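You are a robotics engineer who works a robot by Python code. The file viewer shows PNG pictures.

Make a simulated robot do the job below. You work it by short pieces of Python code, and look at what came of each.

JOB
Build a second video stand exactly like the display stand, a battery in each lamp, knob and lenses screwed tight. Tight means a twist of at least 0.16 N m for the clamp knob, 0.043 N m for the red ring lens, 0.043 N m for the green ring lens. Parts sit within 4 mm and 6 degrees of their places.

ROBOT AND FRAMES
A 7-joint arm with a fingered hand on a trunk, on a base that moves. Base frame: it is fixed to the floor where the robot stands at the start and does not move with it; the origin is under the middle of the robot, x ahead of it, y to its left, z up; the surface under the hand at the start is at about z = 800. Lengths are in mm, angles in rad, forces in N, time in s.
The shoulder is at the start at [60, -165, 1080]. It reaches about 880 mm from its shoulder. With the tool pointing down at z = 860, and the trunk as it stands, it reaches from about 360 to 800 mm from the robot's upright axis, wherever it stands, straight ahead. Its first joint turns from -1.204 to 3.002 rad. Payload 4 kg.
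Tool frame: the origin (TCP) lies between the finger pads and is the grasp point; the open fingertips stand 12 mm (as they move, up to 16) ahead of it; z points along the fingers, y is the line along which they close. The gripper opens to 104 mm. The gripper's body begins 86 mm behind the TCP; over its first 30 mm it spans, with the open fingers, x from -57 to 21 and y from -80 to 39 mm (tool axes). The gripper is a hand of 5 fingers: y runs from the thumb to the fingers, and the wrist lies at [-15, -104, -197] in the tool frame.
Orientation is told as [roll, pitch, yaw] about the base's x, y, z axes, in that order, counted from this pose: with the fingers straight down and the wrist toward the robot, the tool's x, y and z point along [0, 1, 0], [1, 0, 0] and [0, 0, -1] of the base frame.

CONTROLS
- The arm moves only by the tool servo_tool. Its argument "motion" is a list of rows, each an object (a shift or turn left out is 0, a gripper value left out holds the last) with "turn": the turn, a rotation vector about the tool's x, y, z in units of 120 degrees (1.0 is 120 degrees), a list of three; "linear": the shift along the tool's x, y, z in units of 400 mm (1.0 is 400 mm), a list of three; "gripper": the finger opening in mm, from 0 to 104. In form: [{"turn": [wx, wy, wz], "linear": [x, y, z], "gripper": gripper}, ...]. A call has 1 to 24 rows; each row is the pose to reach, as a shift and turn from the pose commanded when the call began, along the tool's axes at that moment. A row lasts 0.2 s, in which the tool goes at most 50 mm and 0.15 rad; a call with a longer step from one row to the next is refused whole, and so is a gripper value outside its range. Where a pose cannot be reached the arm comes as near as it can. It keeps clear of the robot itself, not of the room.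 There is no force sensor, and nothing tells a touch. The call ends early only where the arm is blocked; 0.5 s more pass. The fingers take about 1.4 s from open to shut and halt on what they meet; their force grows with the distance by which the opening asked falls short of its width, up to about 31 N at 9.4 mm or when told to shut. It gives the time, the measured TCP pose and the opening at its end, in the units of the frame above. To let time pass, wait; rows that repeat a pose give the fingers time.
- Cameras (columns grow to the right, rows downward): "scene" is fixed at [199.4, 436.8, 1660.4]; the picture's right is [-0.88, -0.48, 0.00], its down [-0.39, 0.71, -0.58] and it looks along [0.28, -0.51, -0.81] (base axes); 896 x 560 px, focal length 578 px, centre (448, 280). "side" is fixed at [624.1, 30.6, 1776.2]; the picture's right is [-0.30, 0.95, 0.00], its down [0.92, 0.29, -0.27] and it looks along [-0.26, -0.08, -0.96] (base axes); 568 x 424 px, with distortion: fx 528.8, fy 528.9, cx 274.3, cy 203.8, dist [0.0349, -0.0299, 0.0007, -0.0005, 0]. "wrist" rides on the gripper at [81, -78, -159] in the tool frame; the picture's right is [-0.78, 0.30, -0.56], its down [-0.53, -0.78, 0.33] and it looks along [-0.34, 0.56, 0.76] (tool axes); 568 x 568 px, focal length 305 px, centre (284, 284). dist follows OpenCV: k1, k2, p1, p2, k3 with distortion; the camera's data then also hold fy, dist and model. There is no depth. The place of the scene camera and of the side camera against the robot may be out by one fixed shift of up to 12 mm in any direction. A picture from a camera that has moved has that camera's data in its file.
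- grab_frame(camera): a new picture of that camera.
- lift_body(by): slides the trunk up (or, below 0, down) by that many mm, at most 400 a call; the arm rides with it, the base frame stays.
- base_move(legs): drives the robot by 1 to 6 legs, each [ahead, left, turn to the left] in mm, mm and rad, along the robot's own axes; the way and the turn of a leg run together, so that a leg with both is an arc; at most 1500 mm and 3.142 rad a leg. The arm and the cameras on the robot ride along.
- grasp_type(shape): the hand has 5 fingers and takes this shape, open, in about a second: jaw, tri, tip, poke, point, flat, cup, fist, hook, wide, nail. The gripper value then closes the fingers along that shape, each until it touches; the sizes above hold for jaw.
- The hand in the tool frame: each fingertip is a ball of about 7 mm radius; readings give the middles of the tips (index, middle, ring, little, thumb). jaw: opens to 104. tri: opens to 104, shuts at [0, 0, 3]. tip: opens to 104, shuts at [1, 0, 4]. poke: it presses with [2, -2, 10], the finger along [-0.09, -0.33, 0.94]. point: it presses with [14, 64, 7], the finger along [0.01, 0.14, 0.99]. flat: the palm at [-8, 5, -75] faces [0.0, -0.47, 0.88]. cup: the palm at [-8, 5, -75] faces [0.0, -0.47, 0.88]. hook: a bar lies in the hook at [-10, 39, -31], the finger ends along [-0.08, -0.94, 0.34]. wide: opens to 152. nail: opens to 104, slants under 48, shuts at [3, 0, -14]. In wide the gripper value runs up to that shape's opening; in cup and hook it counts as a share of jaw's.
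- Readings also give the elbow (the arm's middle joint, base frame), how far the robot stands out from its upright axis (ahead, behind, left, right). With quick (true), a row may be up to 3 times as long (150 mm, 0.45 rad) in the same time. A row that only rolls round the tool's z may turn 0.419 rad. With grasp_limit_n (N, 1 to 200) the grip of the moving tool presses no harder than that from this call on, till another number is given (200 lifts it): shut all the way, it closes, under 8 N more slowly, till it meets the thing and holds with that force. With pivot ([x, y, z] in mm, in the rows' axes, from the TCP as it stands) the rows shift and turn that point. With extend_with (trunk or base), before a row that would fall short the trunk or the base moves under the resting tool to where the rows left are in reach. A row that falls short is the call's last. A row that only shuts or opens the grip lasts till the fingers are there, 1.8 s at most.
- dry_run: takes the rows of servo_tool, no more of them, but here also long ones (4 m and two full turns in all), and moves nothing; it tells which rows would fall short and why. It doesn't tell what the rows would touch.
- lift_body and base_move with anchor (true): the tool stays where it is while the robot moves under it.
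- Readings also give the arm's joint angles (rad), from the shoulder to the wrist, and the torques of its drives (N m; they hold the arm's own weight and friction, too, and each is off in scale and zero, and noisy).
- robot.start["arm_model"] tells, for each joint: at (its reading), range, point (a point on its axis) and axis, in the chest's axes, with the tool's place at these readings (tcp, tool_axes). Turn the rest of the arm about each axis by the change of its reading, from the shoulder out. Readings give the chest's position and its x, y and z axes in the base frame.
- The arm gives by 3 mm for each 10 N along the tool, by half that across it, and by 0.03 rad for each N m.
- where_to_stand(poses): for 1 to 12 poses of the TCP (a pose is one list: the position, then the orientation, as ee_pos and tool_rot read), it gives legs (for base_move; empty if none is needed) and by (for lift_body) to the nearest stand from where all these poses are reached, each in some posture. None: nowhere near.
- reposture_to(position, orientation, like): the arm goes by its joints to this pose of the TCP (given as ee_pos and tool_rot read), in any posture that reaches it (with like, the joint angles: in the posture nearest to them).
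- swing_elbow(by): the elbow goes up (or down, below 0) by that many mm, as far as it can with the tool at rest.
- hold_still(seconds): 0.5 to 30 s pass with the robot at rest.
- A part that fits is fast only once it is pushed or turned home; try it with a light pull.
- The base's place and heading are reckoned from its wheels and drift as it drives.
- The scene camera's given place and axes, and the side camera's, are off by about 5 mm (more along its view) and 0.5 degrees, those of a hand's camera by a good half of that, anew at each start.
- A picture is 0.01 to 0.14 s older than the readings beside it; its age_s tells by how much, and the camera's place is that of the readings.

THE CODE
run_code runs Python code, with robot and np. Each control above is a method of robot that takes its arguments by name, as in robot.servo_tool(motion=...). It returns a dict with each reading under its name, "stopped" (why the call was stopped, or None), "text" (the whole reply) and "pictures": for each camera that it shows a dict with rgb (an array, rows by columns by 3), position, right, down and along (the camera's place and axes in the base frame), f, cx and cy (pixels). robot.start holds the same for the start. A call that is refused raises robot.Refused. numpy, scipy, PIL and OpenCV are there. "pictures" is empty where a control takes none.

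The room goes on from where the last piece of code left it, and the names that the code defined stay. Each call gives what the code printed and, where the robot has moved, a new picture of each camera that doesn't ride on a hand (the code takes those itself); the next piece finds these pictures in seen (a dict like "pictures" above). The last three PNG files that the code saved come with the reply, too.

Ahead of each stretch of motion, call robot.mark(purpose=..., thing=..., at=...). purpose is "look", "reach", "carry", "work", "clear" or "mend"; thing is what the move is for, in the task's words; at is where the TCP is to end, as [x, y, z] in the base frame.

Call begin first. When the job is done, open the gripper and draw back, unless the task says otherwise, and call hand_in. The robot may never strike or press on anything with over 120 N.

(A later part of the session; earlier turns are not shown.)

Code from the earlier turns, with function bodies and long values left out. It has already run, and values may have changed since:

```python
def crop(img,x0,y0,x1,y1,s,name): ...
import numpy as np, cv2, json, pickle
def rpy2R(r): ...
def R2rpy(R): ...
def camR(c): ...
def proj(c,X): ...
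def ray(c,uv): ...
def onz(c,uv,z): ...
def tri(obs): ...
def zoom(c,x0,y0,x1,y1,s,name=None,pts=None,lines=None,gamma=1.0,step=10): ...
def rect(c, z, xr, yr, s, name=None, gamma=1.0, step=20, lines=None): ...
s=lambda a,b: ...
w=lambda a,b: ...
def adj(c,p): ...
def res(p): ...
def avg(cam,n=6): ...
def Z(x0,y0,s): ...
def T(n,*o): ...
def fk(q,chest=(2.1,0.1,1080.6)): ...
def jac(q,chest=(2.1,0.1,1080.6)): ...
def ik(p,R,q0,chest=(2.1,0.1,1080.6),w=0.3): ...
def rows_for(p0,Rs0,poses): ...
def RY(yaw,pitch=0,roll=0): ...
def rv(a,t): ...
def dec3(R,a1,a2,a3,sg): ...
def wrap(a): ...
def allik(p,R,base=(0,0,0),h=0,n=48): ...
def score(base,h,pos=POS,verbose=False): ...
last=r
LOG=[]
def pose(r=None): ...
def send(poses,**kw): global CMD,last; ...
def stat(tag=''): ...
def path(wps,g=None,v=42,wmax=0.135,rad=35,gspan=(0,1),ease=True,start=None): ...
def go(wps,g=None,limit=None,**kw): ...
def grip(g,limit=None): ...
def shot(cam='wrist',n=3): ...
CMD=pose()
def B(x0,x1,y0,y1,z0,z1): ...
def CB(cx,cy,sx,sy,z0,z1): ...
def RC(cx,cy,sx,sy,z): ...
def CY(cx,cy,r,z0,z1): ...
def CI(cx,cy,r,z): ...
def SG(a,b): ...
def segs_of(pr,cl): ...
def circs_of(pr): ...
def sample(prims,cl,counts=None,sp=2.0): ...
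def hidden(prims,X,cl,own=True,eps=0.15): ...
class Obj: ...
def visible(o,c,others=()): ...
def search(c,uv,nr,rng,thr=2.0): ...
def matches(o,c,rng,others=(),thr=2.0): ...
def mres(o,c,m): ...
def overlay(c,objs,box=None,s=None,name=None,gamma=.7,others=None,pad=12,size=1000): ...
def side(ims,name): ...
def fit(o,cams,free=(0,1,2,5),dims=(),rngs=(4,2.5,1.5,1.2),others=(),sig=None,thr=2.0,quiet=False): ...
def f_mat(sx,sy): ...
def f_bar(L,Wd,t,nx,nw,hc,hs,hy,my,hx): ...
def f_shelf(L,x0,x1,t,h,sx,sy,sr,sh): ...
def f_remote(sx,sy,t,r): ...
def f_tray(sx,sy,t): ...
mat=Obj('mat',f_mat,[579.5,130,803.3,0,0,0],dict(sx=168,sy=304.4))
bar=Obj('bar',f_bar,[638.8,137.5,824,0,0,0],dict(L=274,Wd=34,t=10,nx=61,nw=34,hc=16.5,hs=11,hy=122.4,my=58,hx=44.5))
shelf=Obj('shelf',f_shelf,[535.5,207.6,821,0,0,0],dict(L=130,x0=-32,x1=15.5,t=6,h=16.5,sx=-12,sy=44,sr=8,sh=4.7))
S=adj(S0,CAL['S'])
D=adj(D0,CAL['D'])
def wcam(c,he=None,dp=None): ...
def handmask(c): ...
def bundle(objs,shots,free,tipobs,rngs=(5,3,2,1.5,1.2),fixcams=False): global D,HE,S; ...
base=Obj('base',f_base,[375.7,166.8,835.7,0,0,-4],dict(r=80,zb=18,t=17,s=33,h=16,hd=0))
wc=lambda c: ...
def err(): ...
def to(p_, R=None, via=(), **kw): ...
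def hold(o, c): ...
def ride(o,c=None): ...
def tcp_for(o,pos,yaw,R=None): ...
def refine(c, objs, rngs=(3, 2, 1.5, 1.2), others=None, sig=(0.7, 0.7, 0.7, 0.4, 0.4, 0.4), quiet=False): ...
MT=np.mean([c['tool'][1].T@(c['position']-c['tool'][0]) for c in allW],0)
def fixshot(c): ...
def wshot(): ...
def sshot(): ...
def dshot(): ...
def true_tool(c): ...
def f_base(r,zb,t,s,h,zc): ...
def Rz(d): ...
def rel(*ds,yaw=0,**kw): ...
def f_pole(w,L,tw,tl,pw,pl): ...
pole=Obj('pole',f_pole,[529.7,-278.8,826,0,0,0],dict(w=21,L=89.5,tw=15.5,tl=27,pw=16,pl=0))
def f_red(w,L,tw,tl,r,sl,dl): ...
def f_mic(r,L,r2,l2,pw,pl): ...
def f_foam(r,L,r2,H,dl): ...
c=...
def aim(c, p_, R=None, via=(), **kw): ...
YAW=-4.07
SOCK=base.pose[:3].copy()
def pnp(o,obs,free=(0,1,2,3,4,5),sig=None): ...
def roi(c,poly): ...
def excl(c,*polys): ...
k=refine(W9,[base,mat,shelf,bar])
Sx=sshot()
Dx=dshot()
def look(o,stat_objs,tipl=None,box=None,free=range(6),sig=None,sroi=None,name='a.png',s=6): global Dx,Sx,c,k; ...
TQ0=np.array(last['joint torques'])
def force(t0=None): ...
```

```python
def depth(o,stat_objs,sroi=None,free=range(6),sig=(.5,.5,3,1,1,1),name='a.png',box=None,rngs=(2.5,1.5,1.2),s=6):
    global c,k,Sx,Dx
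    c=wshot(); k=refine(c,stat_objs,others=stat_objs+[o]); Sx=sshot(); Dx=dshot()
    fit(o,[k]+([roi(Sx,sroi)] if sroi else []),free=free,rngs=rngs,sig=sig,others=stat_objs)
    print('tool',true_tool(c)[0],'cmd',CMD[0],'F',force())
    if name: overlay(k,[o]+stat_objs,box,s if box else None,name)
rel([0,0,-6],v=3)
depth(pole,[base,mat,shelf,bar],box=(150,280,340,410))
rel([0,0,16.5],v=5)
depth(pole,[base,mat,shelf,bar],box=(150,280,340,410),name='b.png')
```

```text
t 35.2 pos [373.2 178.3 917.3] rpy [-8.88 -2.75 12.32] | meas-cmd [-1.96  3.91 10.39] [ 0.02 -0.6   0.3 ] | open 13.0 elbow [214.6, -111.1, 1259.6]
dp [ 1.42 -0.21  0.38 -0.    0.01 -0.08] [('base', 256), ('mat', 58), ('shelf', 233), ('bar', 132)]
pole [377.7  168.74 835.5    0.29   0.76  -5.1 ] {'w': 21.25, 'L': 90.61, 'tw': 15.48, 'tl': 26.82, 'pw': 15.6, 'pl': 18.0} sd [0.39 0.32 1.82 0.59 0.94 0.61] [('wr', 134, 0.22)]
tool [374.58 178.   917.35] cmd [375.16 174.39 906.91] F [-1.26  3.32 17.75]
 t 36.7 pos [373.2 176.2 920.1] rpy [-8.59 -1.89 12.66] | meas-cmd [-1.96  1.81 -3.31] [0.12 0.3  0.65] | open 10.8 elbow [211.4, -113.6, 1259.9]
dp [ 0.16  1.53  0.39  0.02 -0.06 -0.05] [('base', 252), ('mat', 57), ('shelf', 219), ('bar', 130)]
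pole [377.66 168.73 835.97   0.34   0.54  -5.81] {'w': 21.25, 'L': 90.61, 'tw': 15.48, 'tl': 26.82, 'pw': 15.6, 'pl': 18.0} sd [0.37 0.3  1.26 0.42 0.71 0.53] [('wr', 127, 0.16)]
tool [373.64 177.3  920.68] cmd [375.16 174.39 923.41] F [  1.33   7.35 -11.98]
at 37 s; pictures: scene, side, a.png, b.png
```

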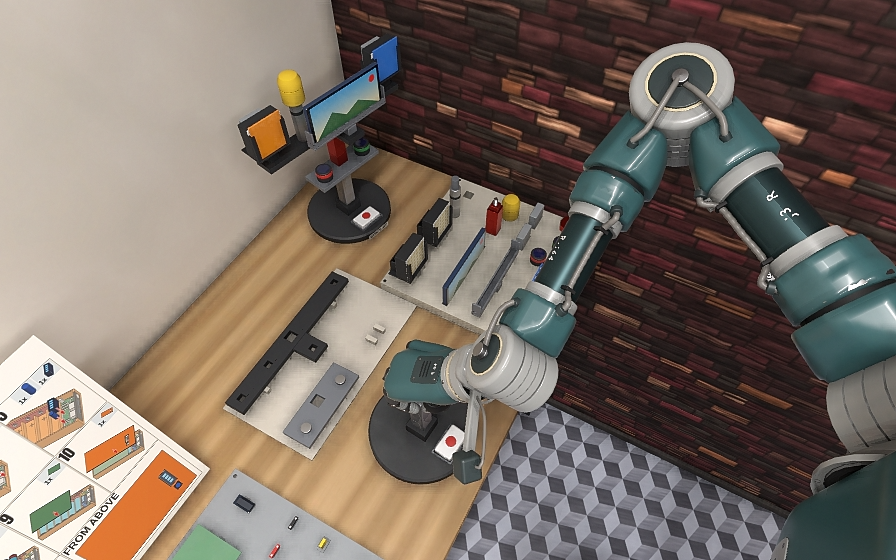

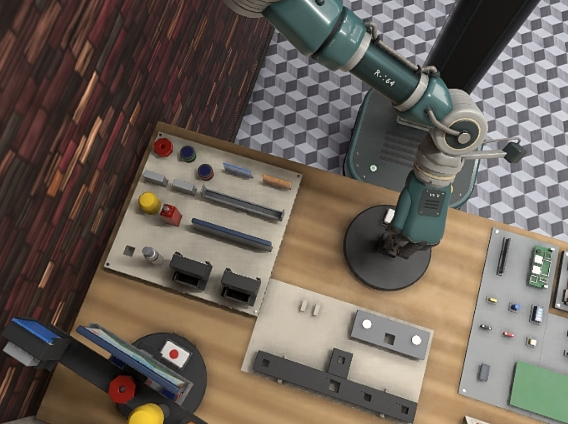

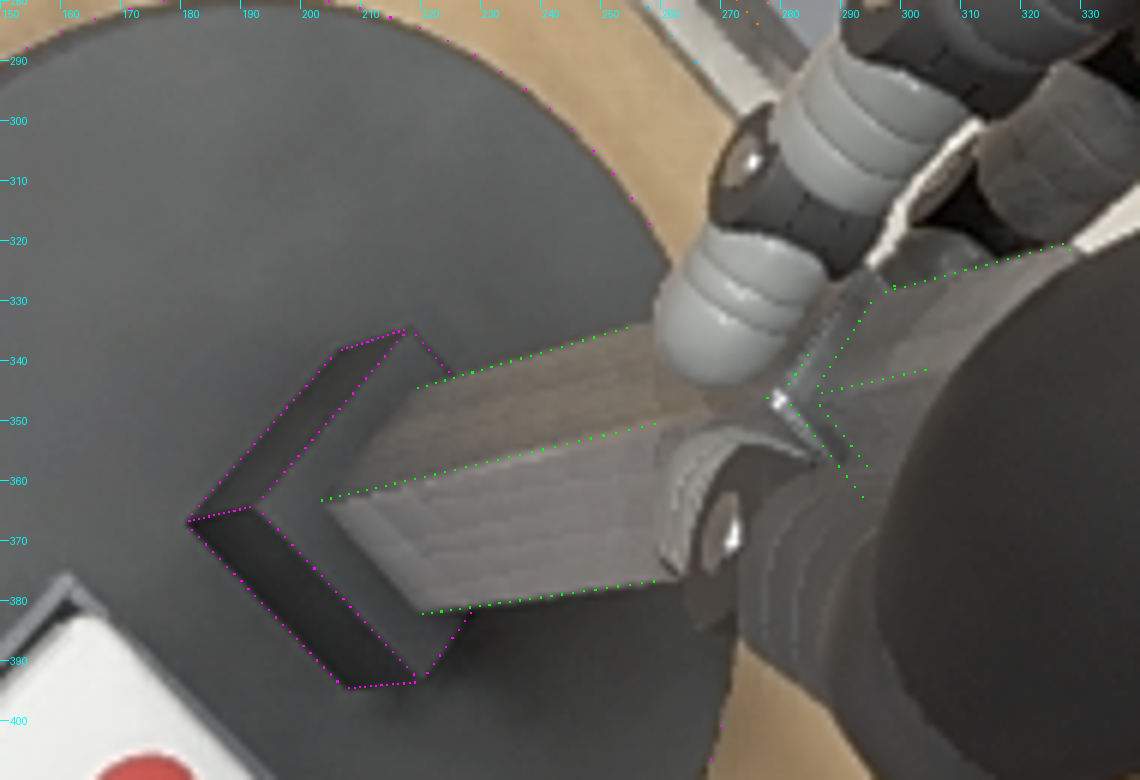

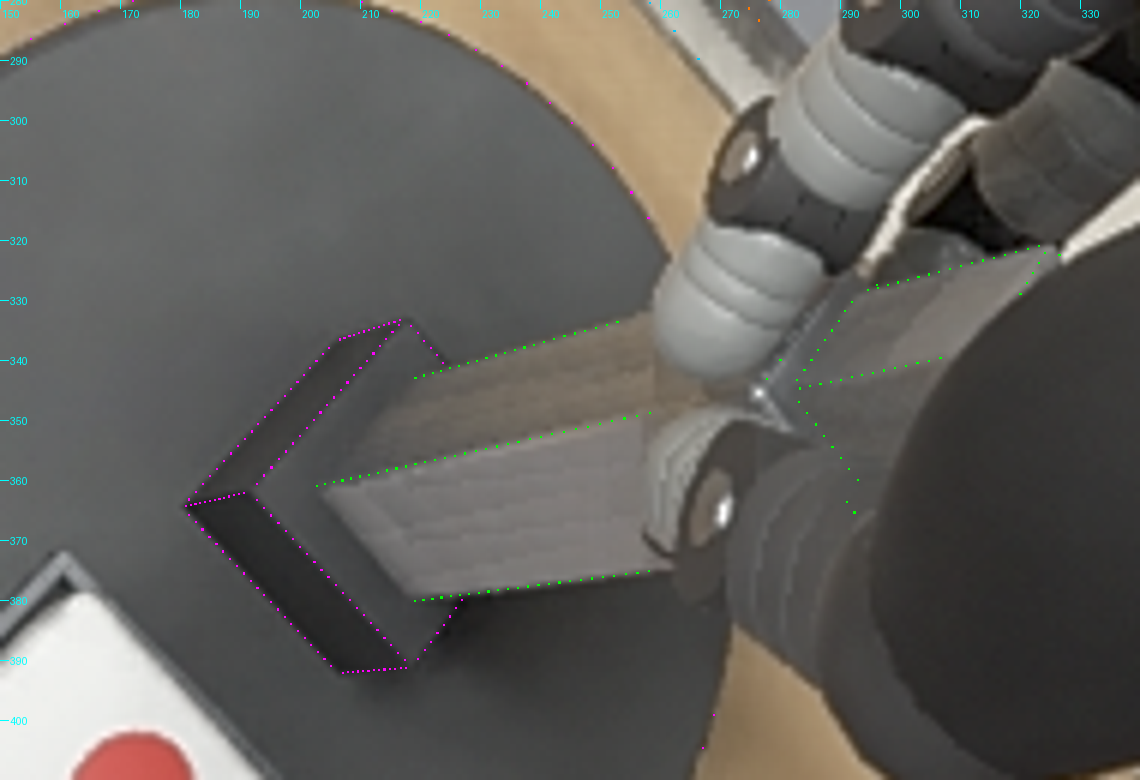

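```python
robot.mark(purpose='clear',thing='lower (grey) pole',at=[374,177,975])
p1=np.array([373.8,176.5,920.7])
send([(p1,CMD[1],None),(p1,CMD[1],40)]); stat()
RPR=RY(YAW,-16,0); ft=np.array([0,37.3,4.4])
ptr=np.array([327.3,171.9,831+6.3])-RPR@ft; print(ptr)
robot.mark(purpose='reach',thing='remote',at=[float(v) for v in ptr])
go([([374,177,985],CMD[1]),([ptr[0],ptr[1],975],RY(0,-8,-3)),(ptr+[0,0,12],RPR)],g=60,rad=30)
c=wshot(); Sx=sshot(); Dx=dshot()
pole.pose[:]=[*SOCK,0,0,YAW]
k=refine(c,[base,mat,shelf,bar],others=[base,pole,shelf,bar,mat]); tt=true_tool(c); print(c['tips']@tt[1].T+tt[0])
overlay(k,[base,pole],(130,130,430,430),4,'a.png'); overlay(Sx,[pole,base],(360,360,500,495),8,'b.png')
```

```text
t 38.5 pos [373.7 177.  922.4] rpy [-8.88 -2.23 12.09] | meas-cmd [-0.1  0.5  1.7] [-0.09 -0.09  0.07] | open 40.0 elbow [214.1, -110.1, 1259.3]
[290.33 174.53 831.25]
 t 40.0 pos [299.5 175.6 964.8] rpy [-3.32 -8.48  0.4 ] | meas-cmd [  9.17   1.07 121.55] [-3.01  7.62  3.76] | open 59.2 elbow [208.0, -119.6, 1267.6]
dp [ 0.2   1.29 -1.19  0.06 -0.18 -0.05] [('base', 234), ('mat', 71), ('shelf', 255), ('bar', 224)]
[[ 337.45  185.9   964.55]
 [ 337.46  168.02  965.35]
 [ 284.15  155.18 1017.34]
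 [ 283.04  144.91 1025.14]
 [ 263.18  177.43  954.45]]
at 40 s; pictures: scene, side, a.png, b.png
```

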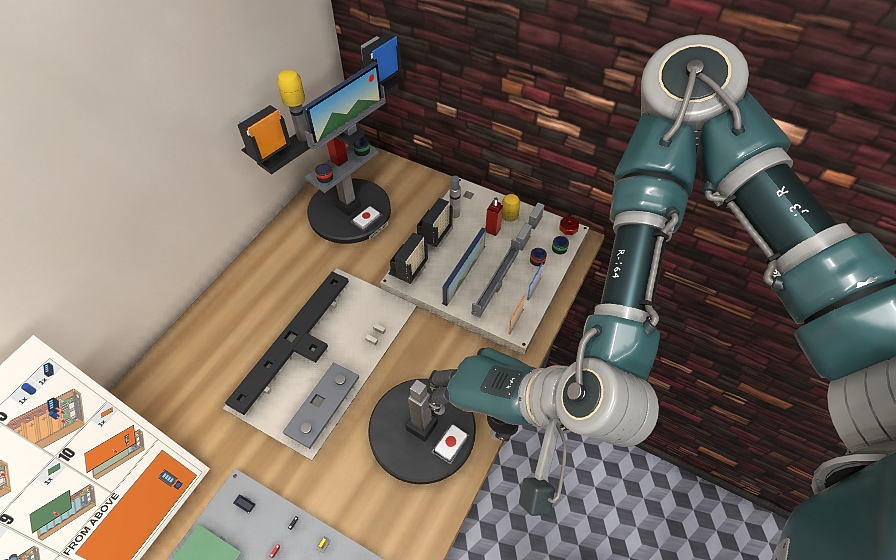

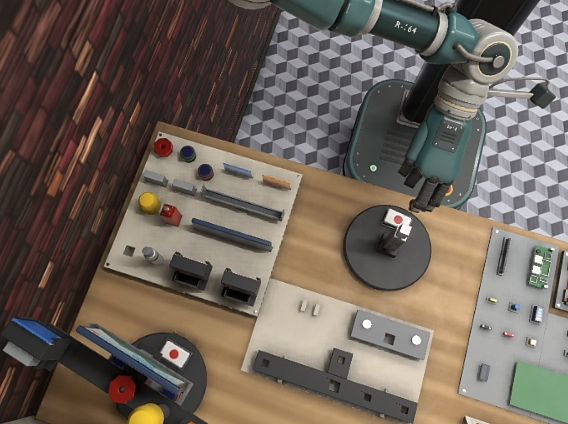

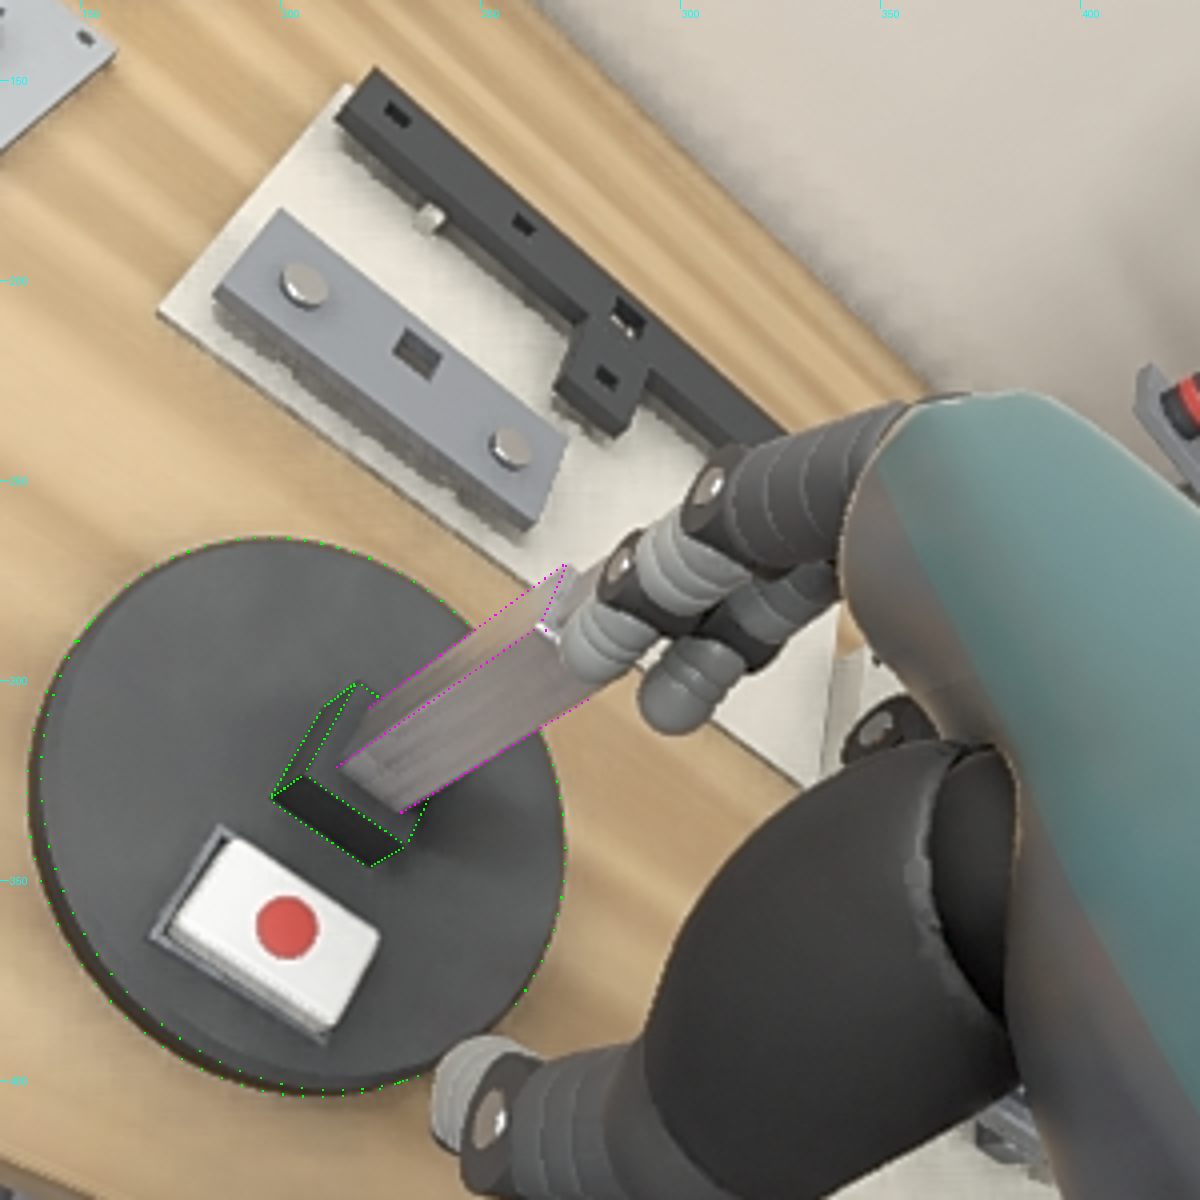

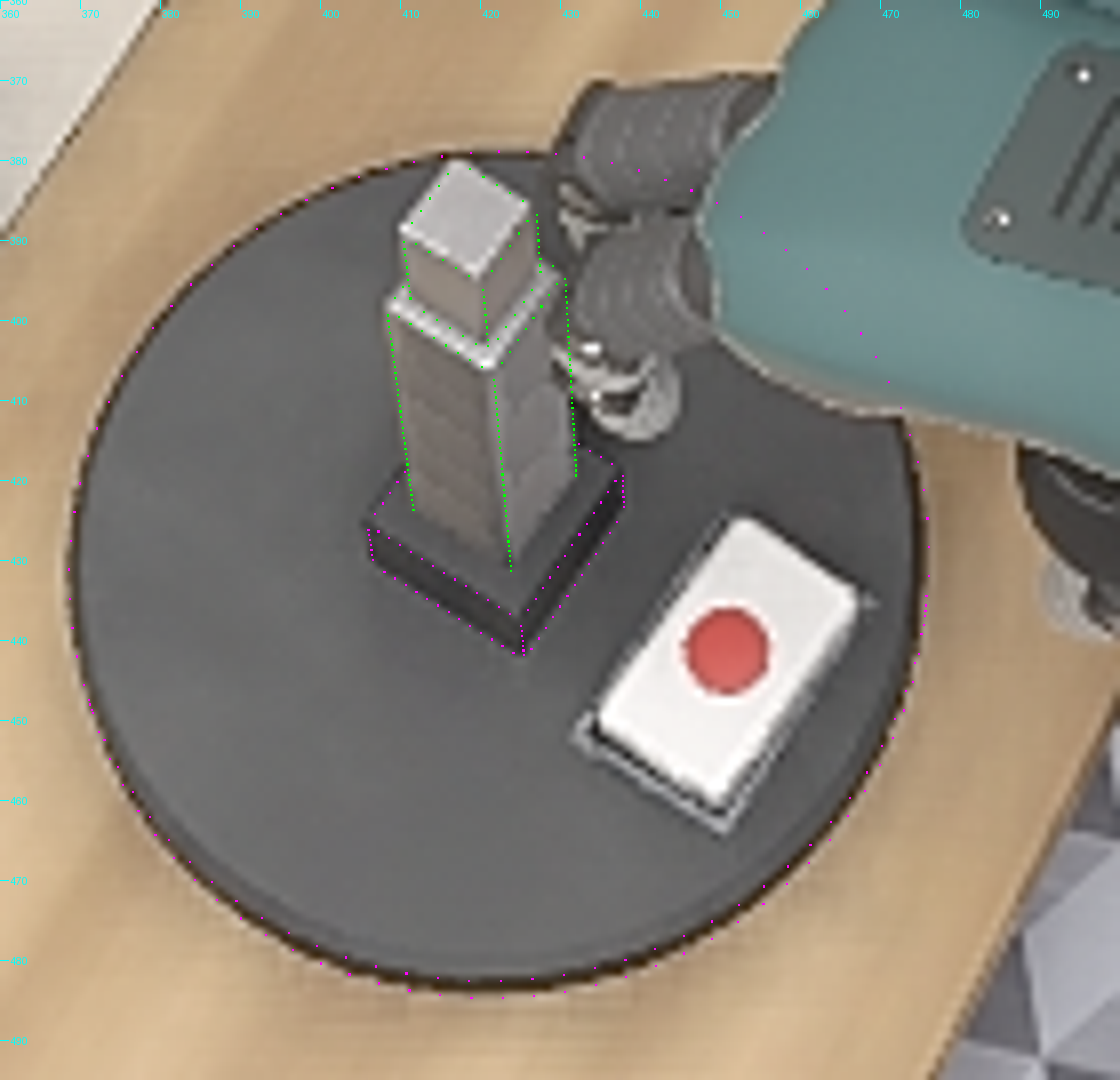

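```python
print(last['text']); print([k_ for k_ in last.keys()])
Sx['cam']='scene';Dx['cam']='side'
fit(base,[Sx,Dx],free=(0,1,5),rngs=(2,1.5,1.2),others=[pole]); fit(Obj('b0',base.f,base.pose,base.dims),[S,D],free=(0,1,5),rngs=(2,1.5,1.2))
CMDg=pose()
for nm,R_ in [('p-16',RY(YAW,-16)),('p-8',RY(YAW,-8)),('p0',RY(YAW,0))]:
    pr=np.array([327.3,171.9,831+6.3])-R_@ft
    ps=path([(pr+[0,0,100],R_),(pr+[0,0,-10],R_)],start=CMDg)
    print(nm,robot.dry_run(motion=rows_for(*CMDg,ps))['text'][:400])
```

```text
time_s: 40.0
ee_pos: [299.5, 175.6, 964.8]
tool_rot: [-0.058, -0.148, 0.007]
opening: 59.2
shape: tri
fingertips: [[8.7, 37.3, 3.8], [-9.2, 37.3, 4.0], [-25.0, -7.7, -54.6], [-35.7, -7.7, -61.9], [0.7, -37.7, 3.1]]
joint angles: [1.829, 0.73, -2.129, 2.515, 0.602, -1.485, 1.941]
joint torques: [12.02, -2.27, 6.1, -0.33, -0.72, -0.34, 0.11]
elbow: [208.0, -119.6, 1267.6]
out of reach, approached as far as the arm can: row 5 (row 5: joint 4 at its end (1 is at the shoulder); short by 22.0 mm and 0.035 rad)
joints allow a turn about the tool's z of: [1.047, 0.0]
trunk travel left (down, up): [-705.0, 205.0]
robot x, y, heading: [-111.6, 254.5, 0.008]
stands out: [477.0, 240.0, 240.0, 458.0]
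chest position: [-112.6, 255.1, 1208.8]
chest axes: [[1.0, 0.008, -0.0021], [-0.008, 1.0, 0.0024], [0.0021, -0.0024, 1.0]]
['stopped', 'text', 'time_s', 'ee_pos', 'tool_rot', 'opening', 'shape', 'fingertips', 'joint angles', 'joint torques', 'elbow', 'out of reach, approached as far as the arm can', "joints allow a turn about the tool's z of", 'trunk travel left (down, up)', 'robot x, y, heading', 'stands out', 'chest position', 'chest axes', 'pictures']
base [378.45 168.51 836.57   0.     0.    -4.55] {'r': 79.76, 'zb': 22.76, 't': 10.26, 's': 33.39, 'h': 16.97, 'zc': 19.99} sd [0.1  0.1  0.73] [('sc', 205, 0.11), ('si', 171, 0.16)]
b0 [377.69 168.8  836.57   0.     0.    -4.26] {'r': 79.76, 'zb': 22.76, 't': 10.26, 's': 33.39, 'h': 16.97, 'zc': 19.99} sd [0.09 0.09 0.71] [('sc', 258, 0.09), ('si', 206, 0.16)]
p-16 would fall short: row 1, 2 (row 1: joint 4 at its end (1 is at the shoulder); short by 13.0 mm and 0.052 rad; another posture of the arm reaches the last pose; with extend_with the robot looks for a place from which the rows are in reach)
fingertips at the last pose, as now bent (base frame): [[328.0, 179.0, 824.0], [326.0, 161.0, 824.0], [267.0, 149.0, 869.0], [263.0, 138.0, 875.0], [255.0, 175.0
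p-8 every row is in reach
fingertips at the last pose, as now bent (base frame): [[328.0, 179.0, 824.0], [326.0, 161.0, 824.0], [274.0, 149.0, 877.0], [271.0, 138.0, 884.0], [253.0, 175.0, 815.0]]
p0 every row is in reach
fingertips at the last pose, as now bent (base frame): [[328.0, 179.0, 824.0], [326.0, 161.0, 824.0], [282.0, 148.0, 884.0], [280.0, 137.0, 891.0], [252.0, 175.0, 826.0]]
at 40 s; pictures: scene, side
```

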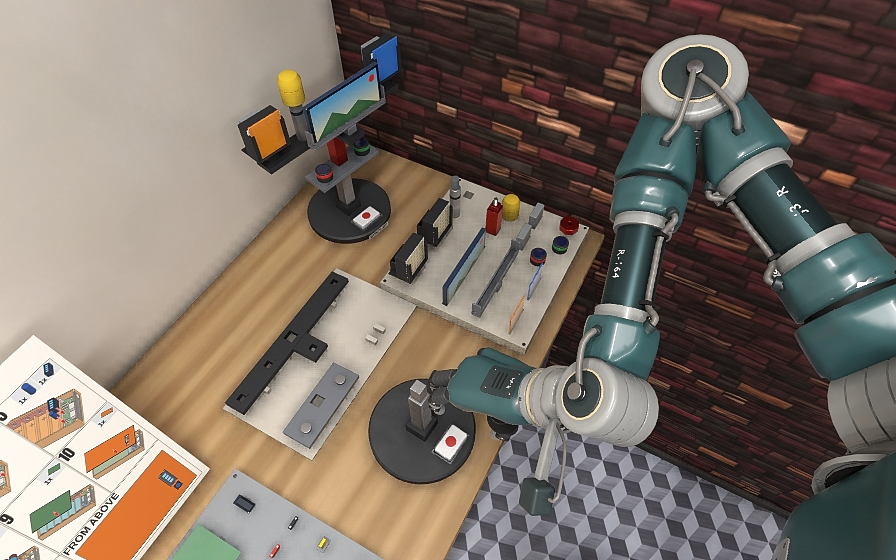

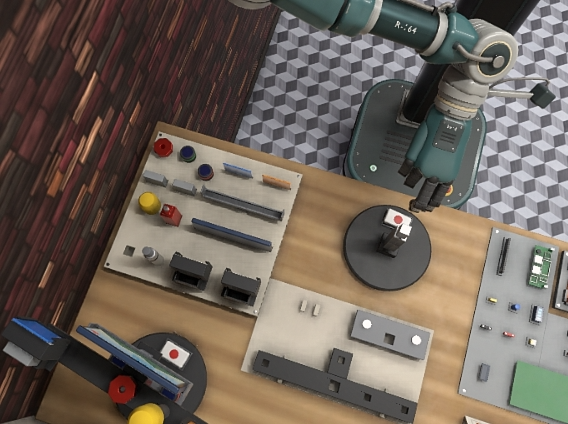

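```python
def resync():
    global CMD
    r=robot.dry_run(motion=[{'linear':[0,0,0]}]); tp=np.array([v for k_,v in r.items() if k_.startswith('fingertips at')][0]); R=pose()[1]
    p_=(tp-np.array(last['fingertips'])@R.T).mean(0); print('resync',p_,'was',CMD[0],'meas',pose()[0]); CMD=(p_,R)
def send(poses,check=True,**kw):
    global last,CMD
    if check and len(poses)>3:
        sub=poses if len(poses)<=24 else [poses[int(i)] for i in np.linspace(0,len(poses)-1,24)]
        tx=robot.dry_run(motion=rows_for(CMD[0],CMD[1],sub))['text']
        if not tx.startswith('every row'): print(tx); raise RuntimeError('would fall short; nothing moved')
    for i in range(0,len(poses),24):
        ch=poses[i:i+24]
        r=robot.servo_tool(motion=rows_for(CMD[0],CMD[1],ch),**kw); last=r
        CMD=(np.array(ch[-1][0],float),ch[-1][1]); LOG.append((CMD,r['ee_pos'],r['tool_rot'],r['opening'],r['joint angles'],r['joint torques']))
        if r['stopped'] or 'out of reach' in r['text']:
            print('STOPPED',r['stopped']); print(r['text']); resync(); raise RuntimeError('stopped')
    return r
resync()
base.pose[5]=-4.36; YAW=-4.36; SOCK=base.pose[:3].copy(); pole.pose[:]=[*SOCK,0,0,YAW]
RPR=RY(YAW,-8,0); dot=T('dot',(Sx,Z(360,360,8)(727,650)),(k,Z(130,130,4)(287,928)))
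ptr=np.array([327.9,171.6,831+6.3])-RPR@ft
robot.mark(purpose='work',thing='remote',at=[float(v) for v in ptr])
go([(ptr+[3,0,90],RPR),(ptr+[0,0,5],RPR)])
c=wshot(); k=refine(c,[base,mat,shelf,bar],others=[base,pole,shelf,bar,mat]); tt=true_tool(c); tp=c['tips']@tt[1].T+tt[0]; print(tp)
TQ0=np.array(last['joint torques'])
zoom(k,220,240,340,360,8,'a.png',gamma=.8,pts=[tp[0],tp[1],[*tp[0][:2],831],[*tp[1][:2],831]])
```

```text
resync [299.88 173.25 961.82] was [290.33 174.53 843.25] meas [299.5 175.6 964.8]
dot [328.88 170.97 826.78] 0.2
 t 41.3 pos [289.8 174.5 840.8] rpy [-0.17 -7.79 -4.18] | meas-cmd [-0.66  0.05 -0.67] [-0.15  0.22  0.15] | open 59.4 elbow [206.3, -118.3, 1155.2]
dp [ 0.75  0.14 -0.98  0.01  0.01  0.05] [('base', 178), ('mat', 74), ('shelf', 276), ('bar', 233)]
[[329.28 180.3  841.67]
 [328.01 162.45 841.5 ]
 [274.44 150.59 893.44]
 [272.67 140.01 900.7 ]
 [254.5  177.69 832.14]]
at 41 s; pictures: scene, side, a.png
```

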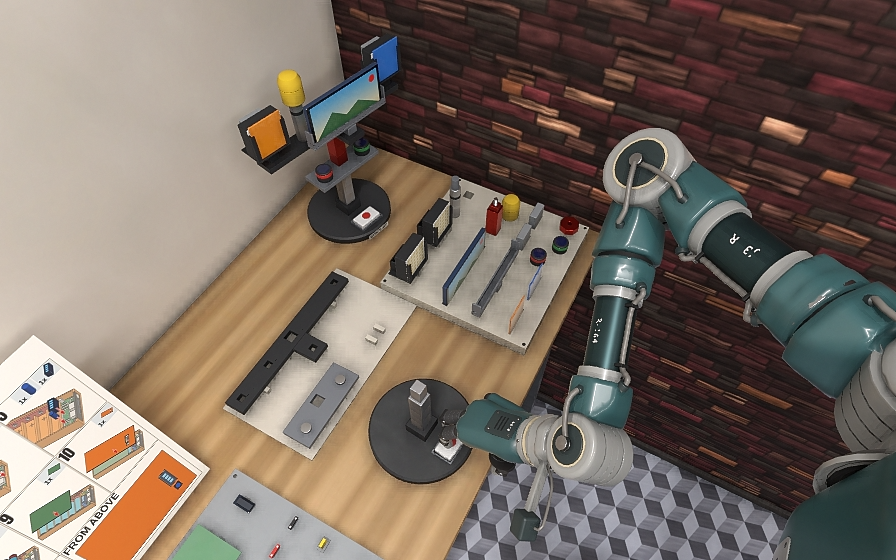

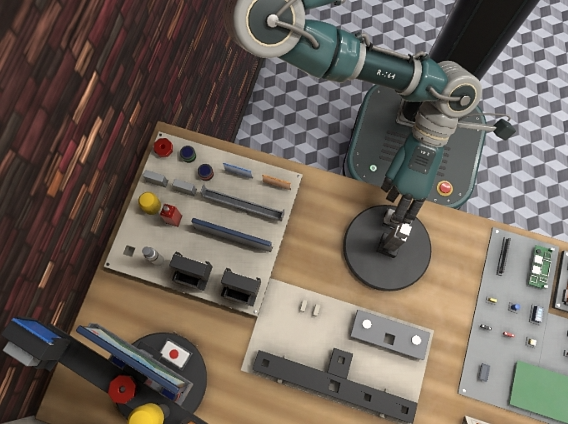

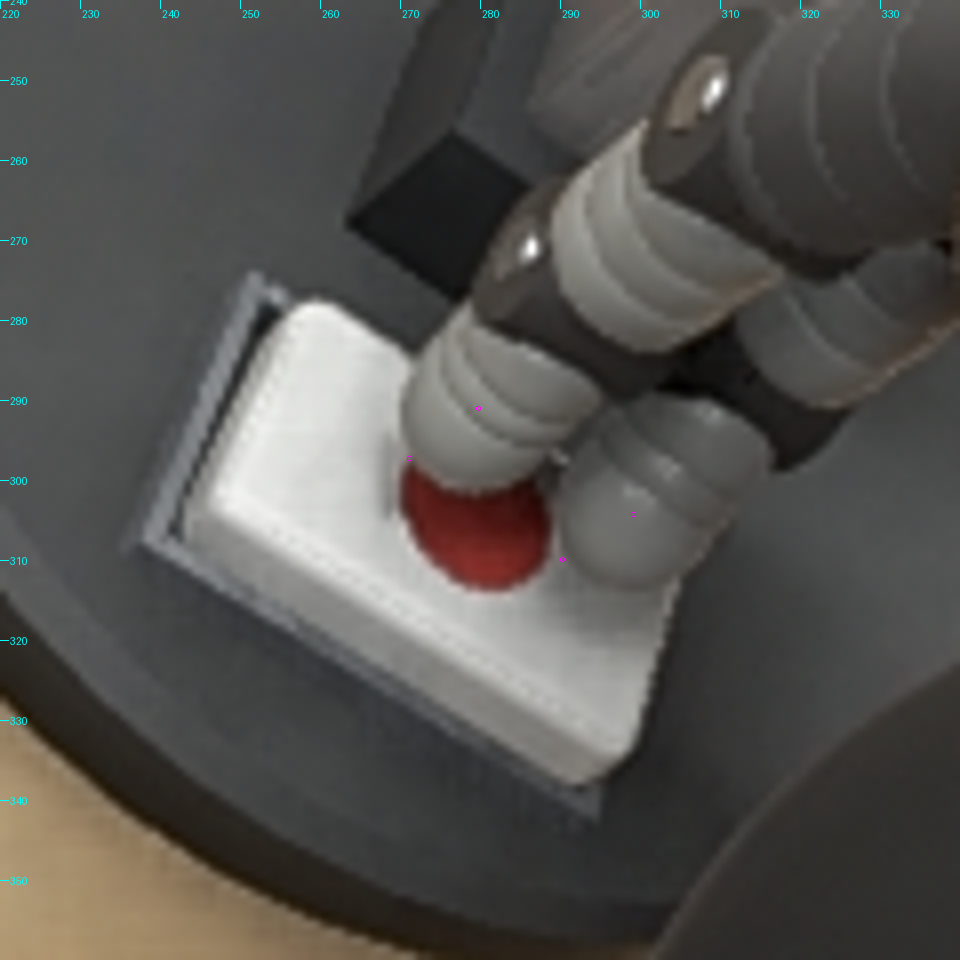

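```python
print([onz(k,np.array([279.4,304.2]),z) for z in (828,831)])
rel([0,0,-14.5],v=5); print(force())
c=wshot(); k=refine(c,[base,mat,shelf,bar],others=[base,pole,shelf,bar,mat]); tt=true_tool(c); tp=c['tips']@tt[1].T+tt[0]; print(tp)
zoom(k,220,240,340,360,8,'a.png',gamma=.8,pts=[tp[0],tp[1]])
```

```text
[array([329.96, 170.83, 828.  ]), array([327.53, 172.51, 831.  ])]
 t 42.6 pos [290.6 175.9 832. ] rpy [-0.11 -8.94 -4.13] | meas-cmd [0.14 1.45 5.03] [-0.18 -0.93  0.22] | open 59.6 elbow [213.4, -114.2, 1143.4]
[-1.   -1.08 13.11]
dp [ 1.3   0.26 -0.29  0.03  0.05  0.03] [('base', 172), ('mat', 74), ('shelf', 269), ('bar', 232)]
[[330.19 181.08 834.21]
 [328.9  164.43 834.73]
 [274.72 152.22 884.87]
 [272.82 141.65 892.1 ]
 [255.87 179.27 823.21]]
at 43 s; pictures: scene, side, a.png
```

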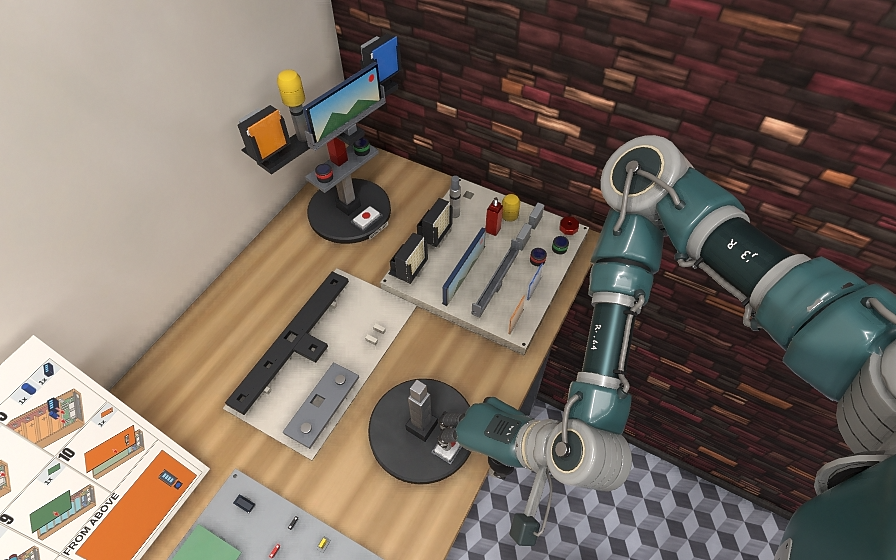

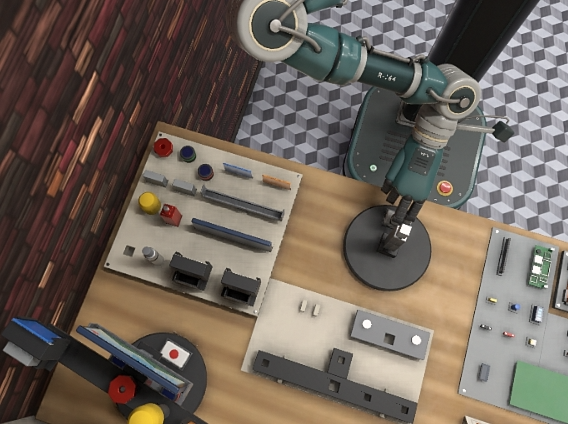

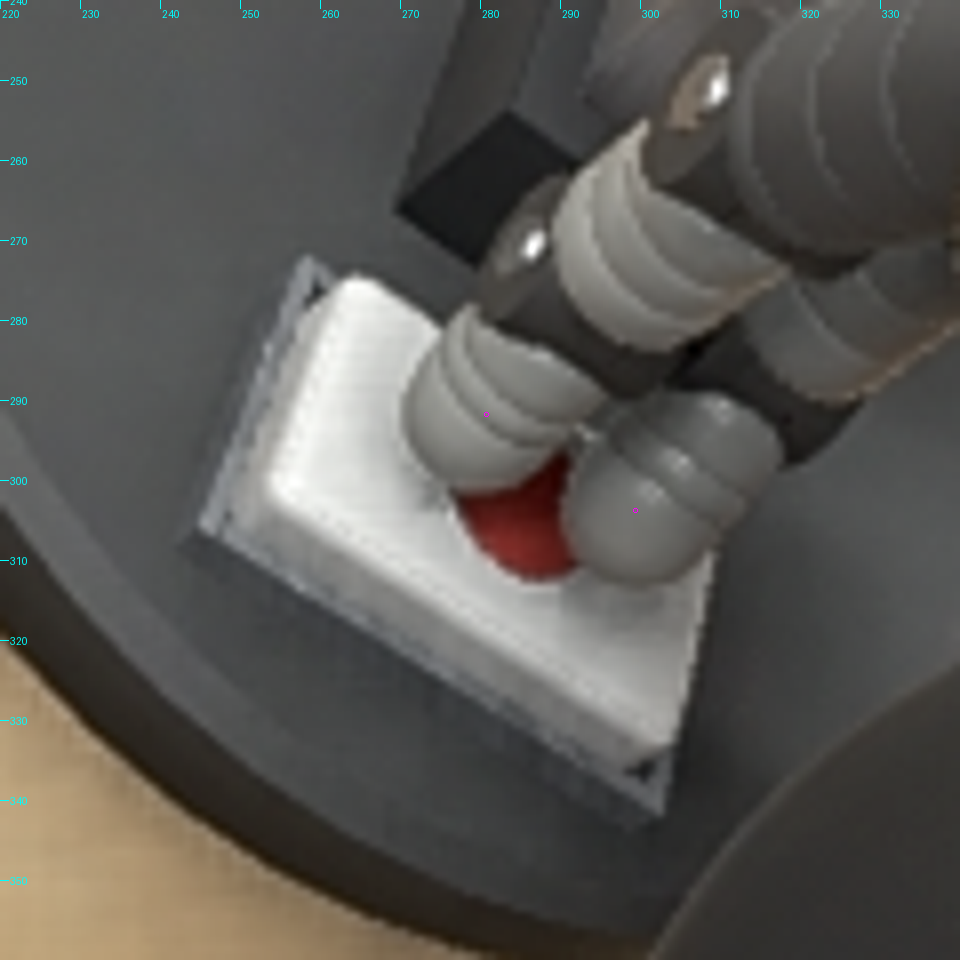

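```python
Sx=sshot();Dx=dshot()
def armpts(r=None):
    r=r or last; ch=np.array(r['chest position']); A=np.array(r['chest axes']).T
    p_,R,pts,axs=fk(np.array(r['joint angles']),(0,0,0)); return A@p_+ch,pts@A.T+ch,axs@A.T
p_,pts,axs=armpts(); print(p_,pose()[0],pts[5],axs[4:])
w_=pts[5]; L_=[]
for a,col in zip(axs[4:],range(3)): L_.append([w_-60*a,w_+60*a])
def ring(cn,a,r):
    u=np.cross(a,[0,0,1.]);u/=np.linalg.norm(u);v=np.cross(a,u);t=np.linspace(0,6.29,40); return cn+r*(np.outer(np.cos(t),u)+np.outer(np.sin(t),v))
L_+=[ring(w_+45*axs[5],axs[5],40),ring(w_-45*axs[5],axs[5],40)]
camp=pose()[0]+pose()[1]@MT
side([zoom(Sx,430,350,660,560,3,lines=L_,pts=[camp]),zoom(Dx,370,50,540,240,3,lines=L_,pts=[camp])],'a.png')
```

```text
[290.43 175.73 833.22] [290.6 175.9 832. ] [ 155.53  170.73 1011.6 ] [[-0.22  0.9  -0.38]
 [ 0.65  0.42  0.64]
 [ 0.72 -0.05 -0.69]]
at 43 s; pictures: a.png
```

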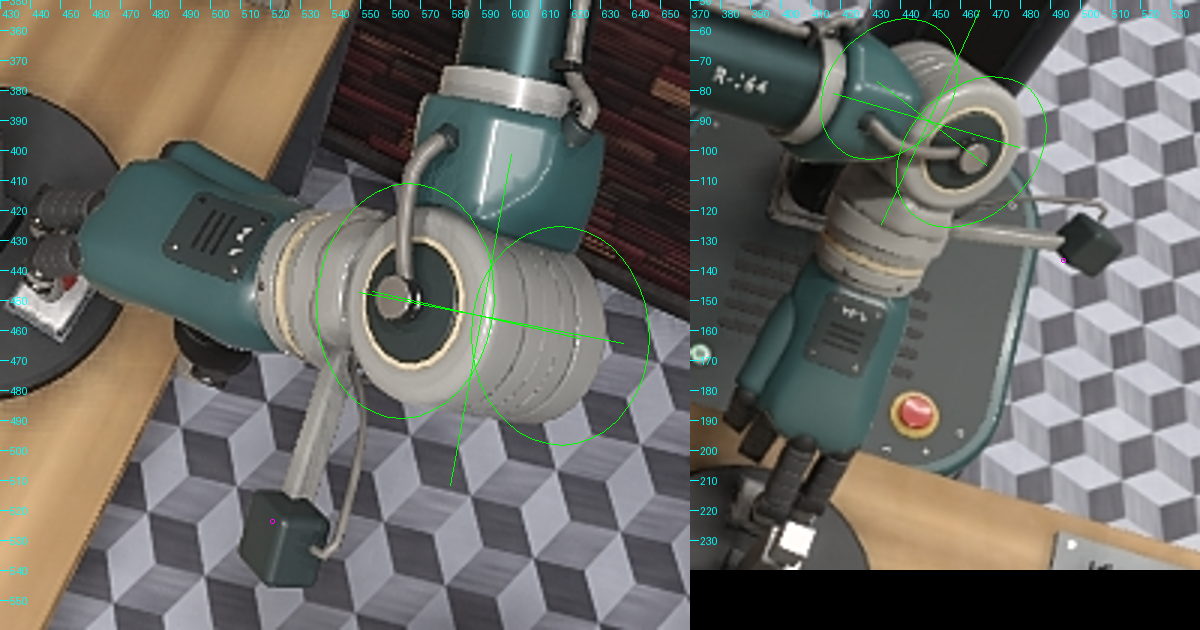

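```python
def hand_spheres(w,shape='tri'):
    s=[('wrist',-15,-104,-197,56),('flange',-15,-68,-150,34),('cam',88,-88,-172,25),('brk',45,-82,-163,13),('thb',0,-48,-75,24),('th2',0,-max(w/2+16,35),-32,12),('th',0,-w/2-8.5,3,8.5)]
    for x in (0,-34):
        for y,z in ((-40,-122),(-15,-100),(12,-80)): s.append(('body',x,y,z,24))
    for x in ((9,-9) if shape=='tri' else (6,-11,-28,-43) if shape=='jaw' else (1,)):
        y=w/2+7.3; s+=[('tip',x,y,4,6.5),('dip',x,y+12-w*.09,-9,8),('pip',x,min(y+20,58+w*.06)-w*.08,-36,9.5)]
    if shape!='jaw': s+=[('ring',-26,-6,-58,8),('ringp',-28,24,-44,9.5),('lit',-44,20,-55,9)]
    return [a[0] for a in s],np.array([a[1:] for a in s],float)
def sdist(o,X):
    R,t=o.Rt(); X=(X-t)@R; d=np.full(len(X),1e9)
    for pr in o.prims():
        if pr[0]=='box':
            lo=np.array(pr[1::2]);hi=np.array(pr[2::2]); q=np.maximum(lo-X,X-hi); d=np.minimum(d,np.linalg.norm(np.maximum(q,0),axis=1)+np.minimum(q.max(1),0))
        elif pr[0]=='cyl':
            q=np.c_[np.linalg.norm(X[:,:2]-pr[1:3],axis=1)-pr[3],np.maximum(pr[4]-X[:,2],X[:,2]-pr[5])]; d=np.minimum(d,np.linalg.norm(np.maximum(q,0),axis=1)+np.minimum(q.max(1),0))
    return d
wall=Obj('wall',lambda:[B(-500,900,-500,-352,0,2000),B(852,1000,-500,900,0,2000),B(266,845,-330,1500,760,801)],[0]*6)
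disp=Obj('display',lambda:[B(-62,45,-153,153,200,345),CY(0,0,81,0,20),B(-35,20,-66,66,0,200)],[722,-148,801,0,0,-12.5])
def clear(poses,objs,held=None,shape=None,thr=25):
    shape=shape or last['shape']; w=last['opening']; q=np.array(last['joint angles']); ch=np.array(last['chest position']); best={}
    prev=(CMD[0],CMD[1])
    for i,ps in enumerate(poses):
        if len(ps)>2 and ps[2] is not None: w=ps[2] if abs(ps[2]-w)<15 else w+15*np.sign(ps[2]-w)
        q,e=ik(ps[0],ps[1],q,ch); pts=fk(q,ch)[2]; fa=pts[5]+np.outer(np.linspace(.15,1,8),pts[3]-pts[5])
        for f in (.33,.67,1):
            p_=prev[0]+f*(ps[0]-prev[0]); n,s=hand_spheres(max(w,10),shape); X=s[:,:3]@ps[1].T+p_; r=s[:,3]
            X=np.vstack([X,fa]); r=np.r_[r,[45]*7,75]; n=n+['fore']*7+['elbow']
            if held is not None:
                Xh=sample(held.prims(),np.array([500.,0,500]),sp=6)[0]@held.inhand[0].T+held.inhand[1]; X=np.vstack([X,Xh@ps[1].T+p_]); r=np.r_[r,np.zeros(len(Xh))]; n=n+['held']*len(Xh)
            for o in objs:
                if o is held: continue
                d=sdist(o,X)-r; j=d.argmin()
                if d[j]<best.get(o.name,(thr,))[0]: best[o.name]=(round(float(d[j]),1),n[j],i)
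        prev=ps
    print(len(poses),'rows; clearance',best)
ps_=shelf.w([-8.05+2,0,0]); ps_[2]=823.6
poses=path([(CMD[0]+[8,0,60],RY(YAW,-5)),([330,185,975],RY(-2,-1)),([420,205,985],RY(0,-1)),(ps_+[0,0,70],RY(0,-1)),(ps_+[0,0,14],RY(0,-1))],g=64)
clear(poses,[wall,pole,base,bar,shelf])
robot.mark(purpose='reach',thing='lens shelf',at=[float(v) for v in ps_])
send(poses); stat()
c=wshot(); k=refine(c,[base,mat,shelf,bar],others=[base,pole,shelf,bar,mat]); Sx=sshot(); Dx=dshot(); print(true_tool(c)[0],ps_)
overlay(k,[shelf,bar],(130,130,430,480),3,'a.png')
side([zoom(Sx,400,370,480,480,6,gamma=.8),zoom(Dx,365,190,425,260,8,gamma=.8)],'b.png')
```

```text
12 rows; clearance {'wall': (20.7, 'th', 0), 'pole': (-1.1, 'dip', 3), 'base': (14.7, 'tip', 0), 'shelf': (9.6, 'th', 11)}
 t 45.6 pos [528.6 210.9 838.7] rpy [-0.06 -0.86  0.06] | meas-cmd [-2.24  1.07  1.1 ] [-0.06  0.14  0.06] | open 63.5 elbow [255.7, -41.2, 1176.2]
dp [ 1.24 -0.73  0.38  0.32  0.01  0.07] [('base', 50), ('mat', 69), ('shelf', 285), ('bar', 115)]
[529.98 209.73 838.13] [530.84 209.83 823.6 ]
at 46 s; pictures: scene, side, a.png, b.png
```

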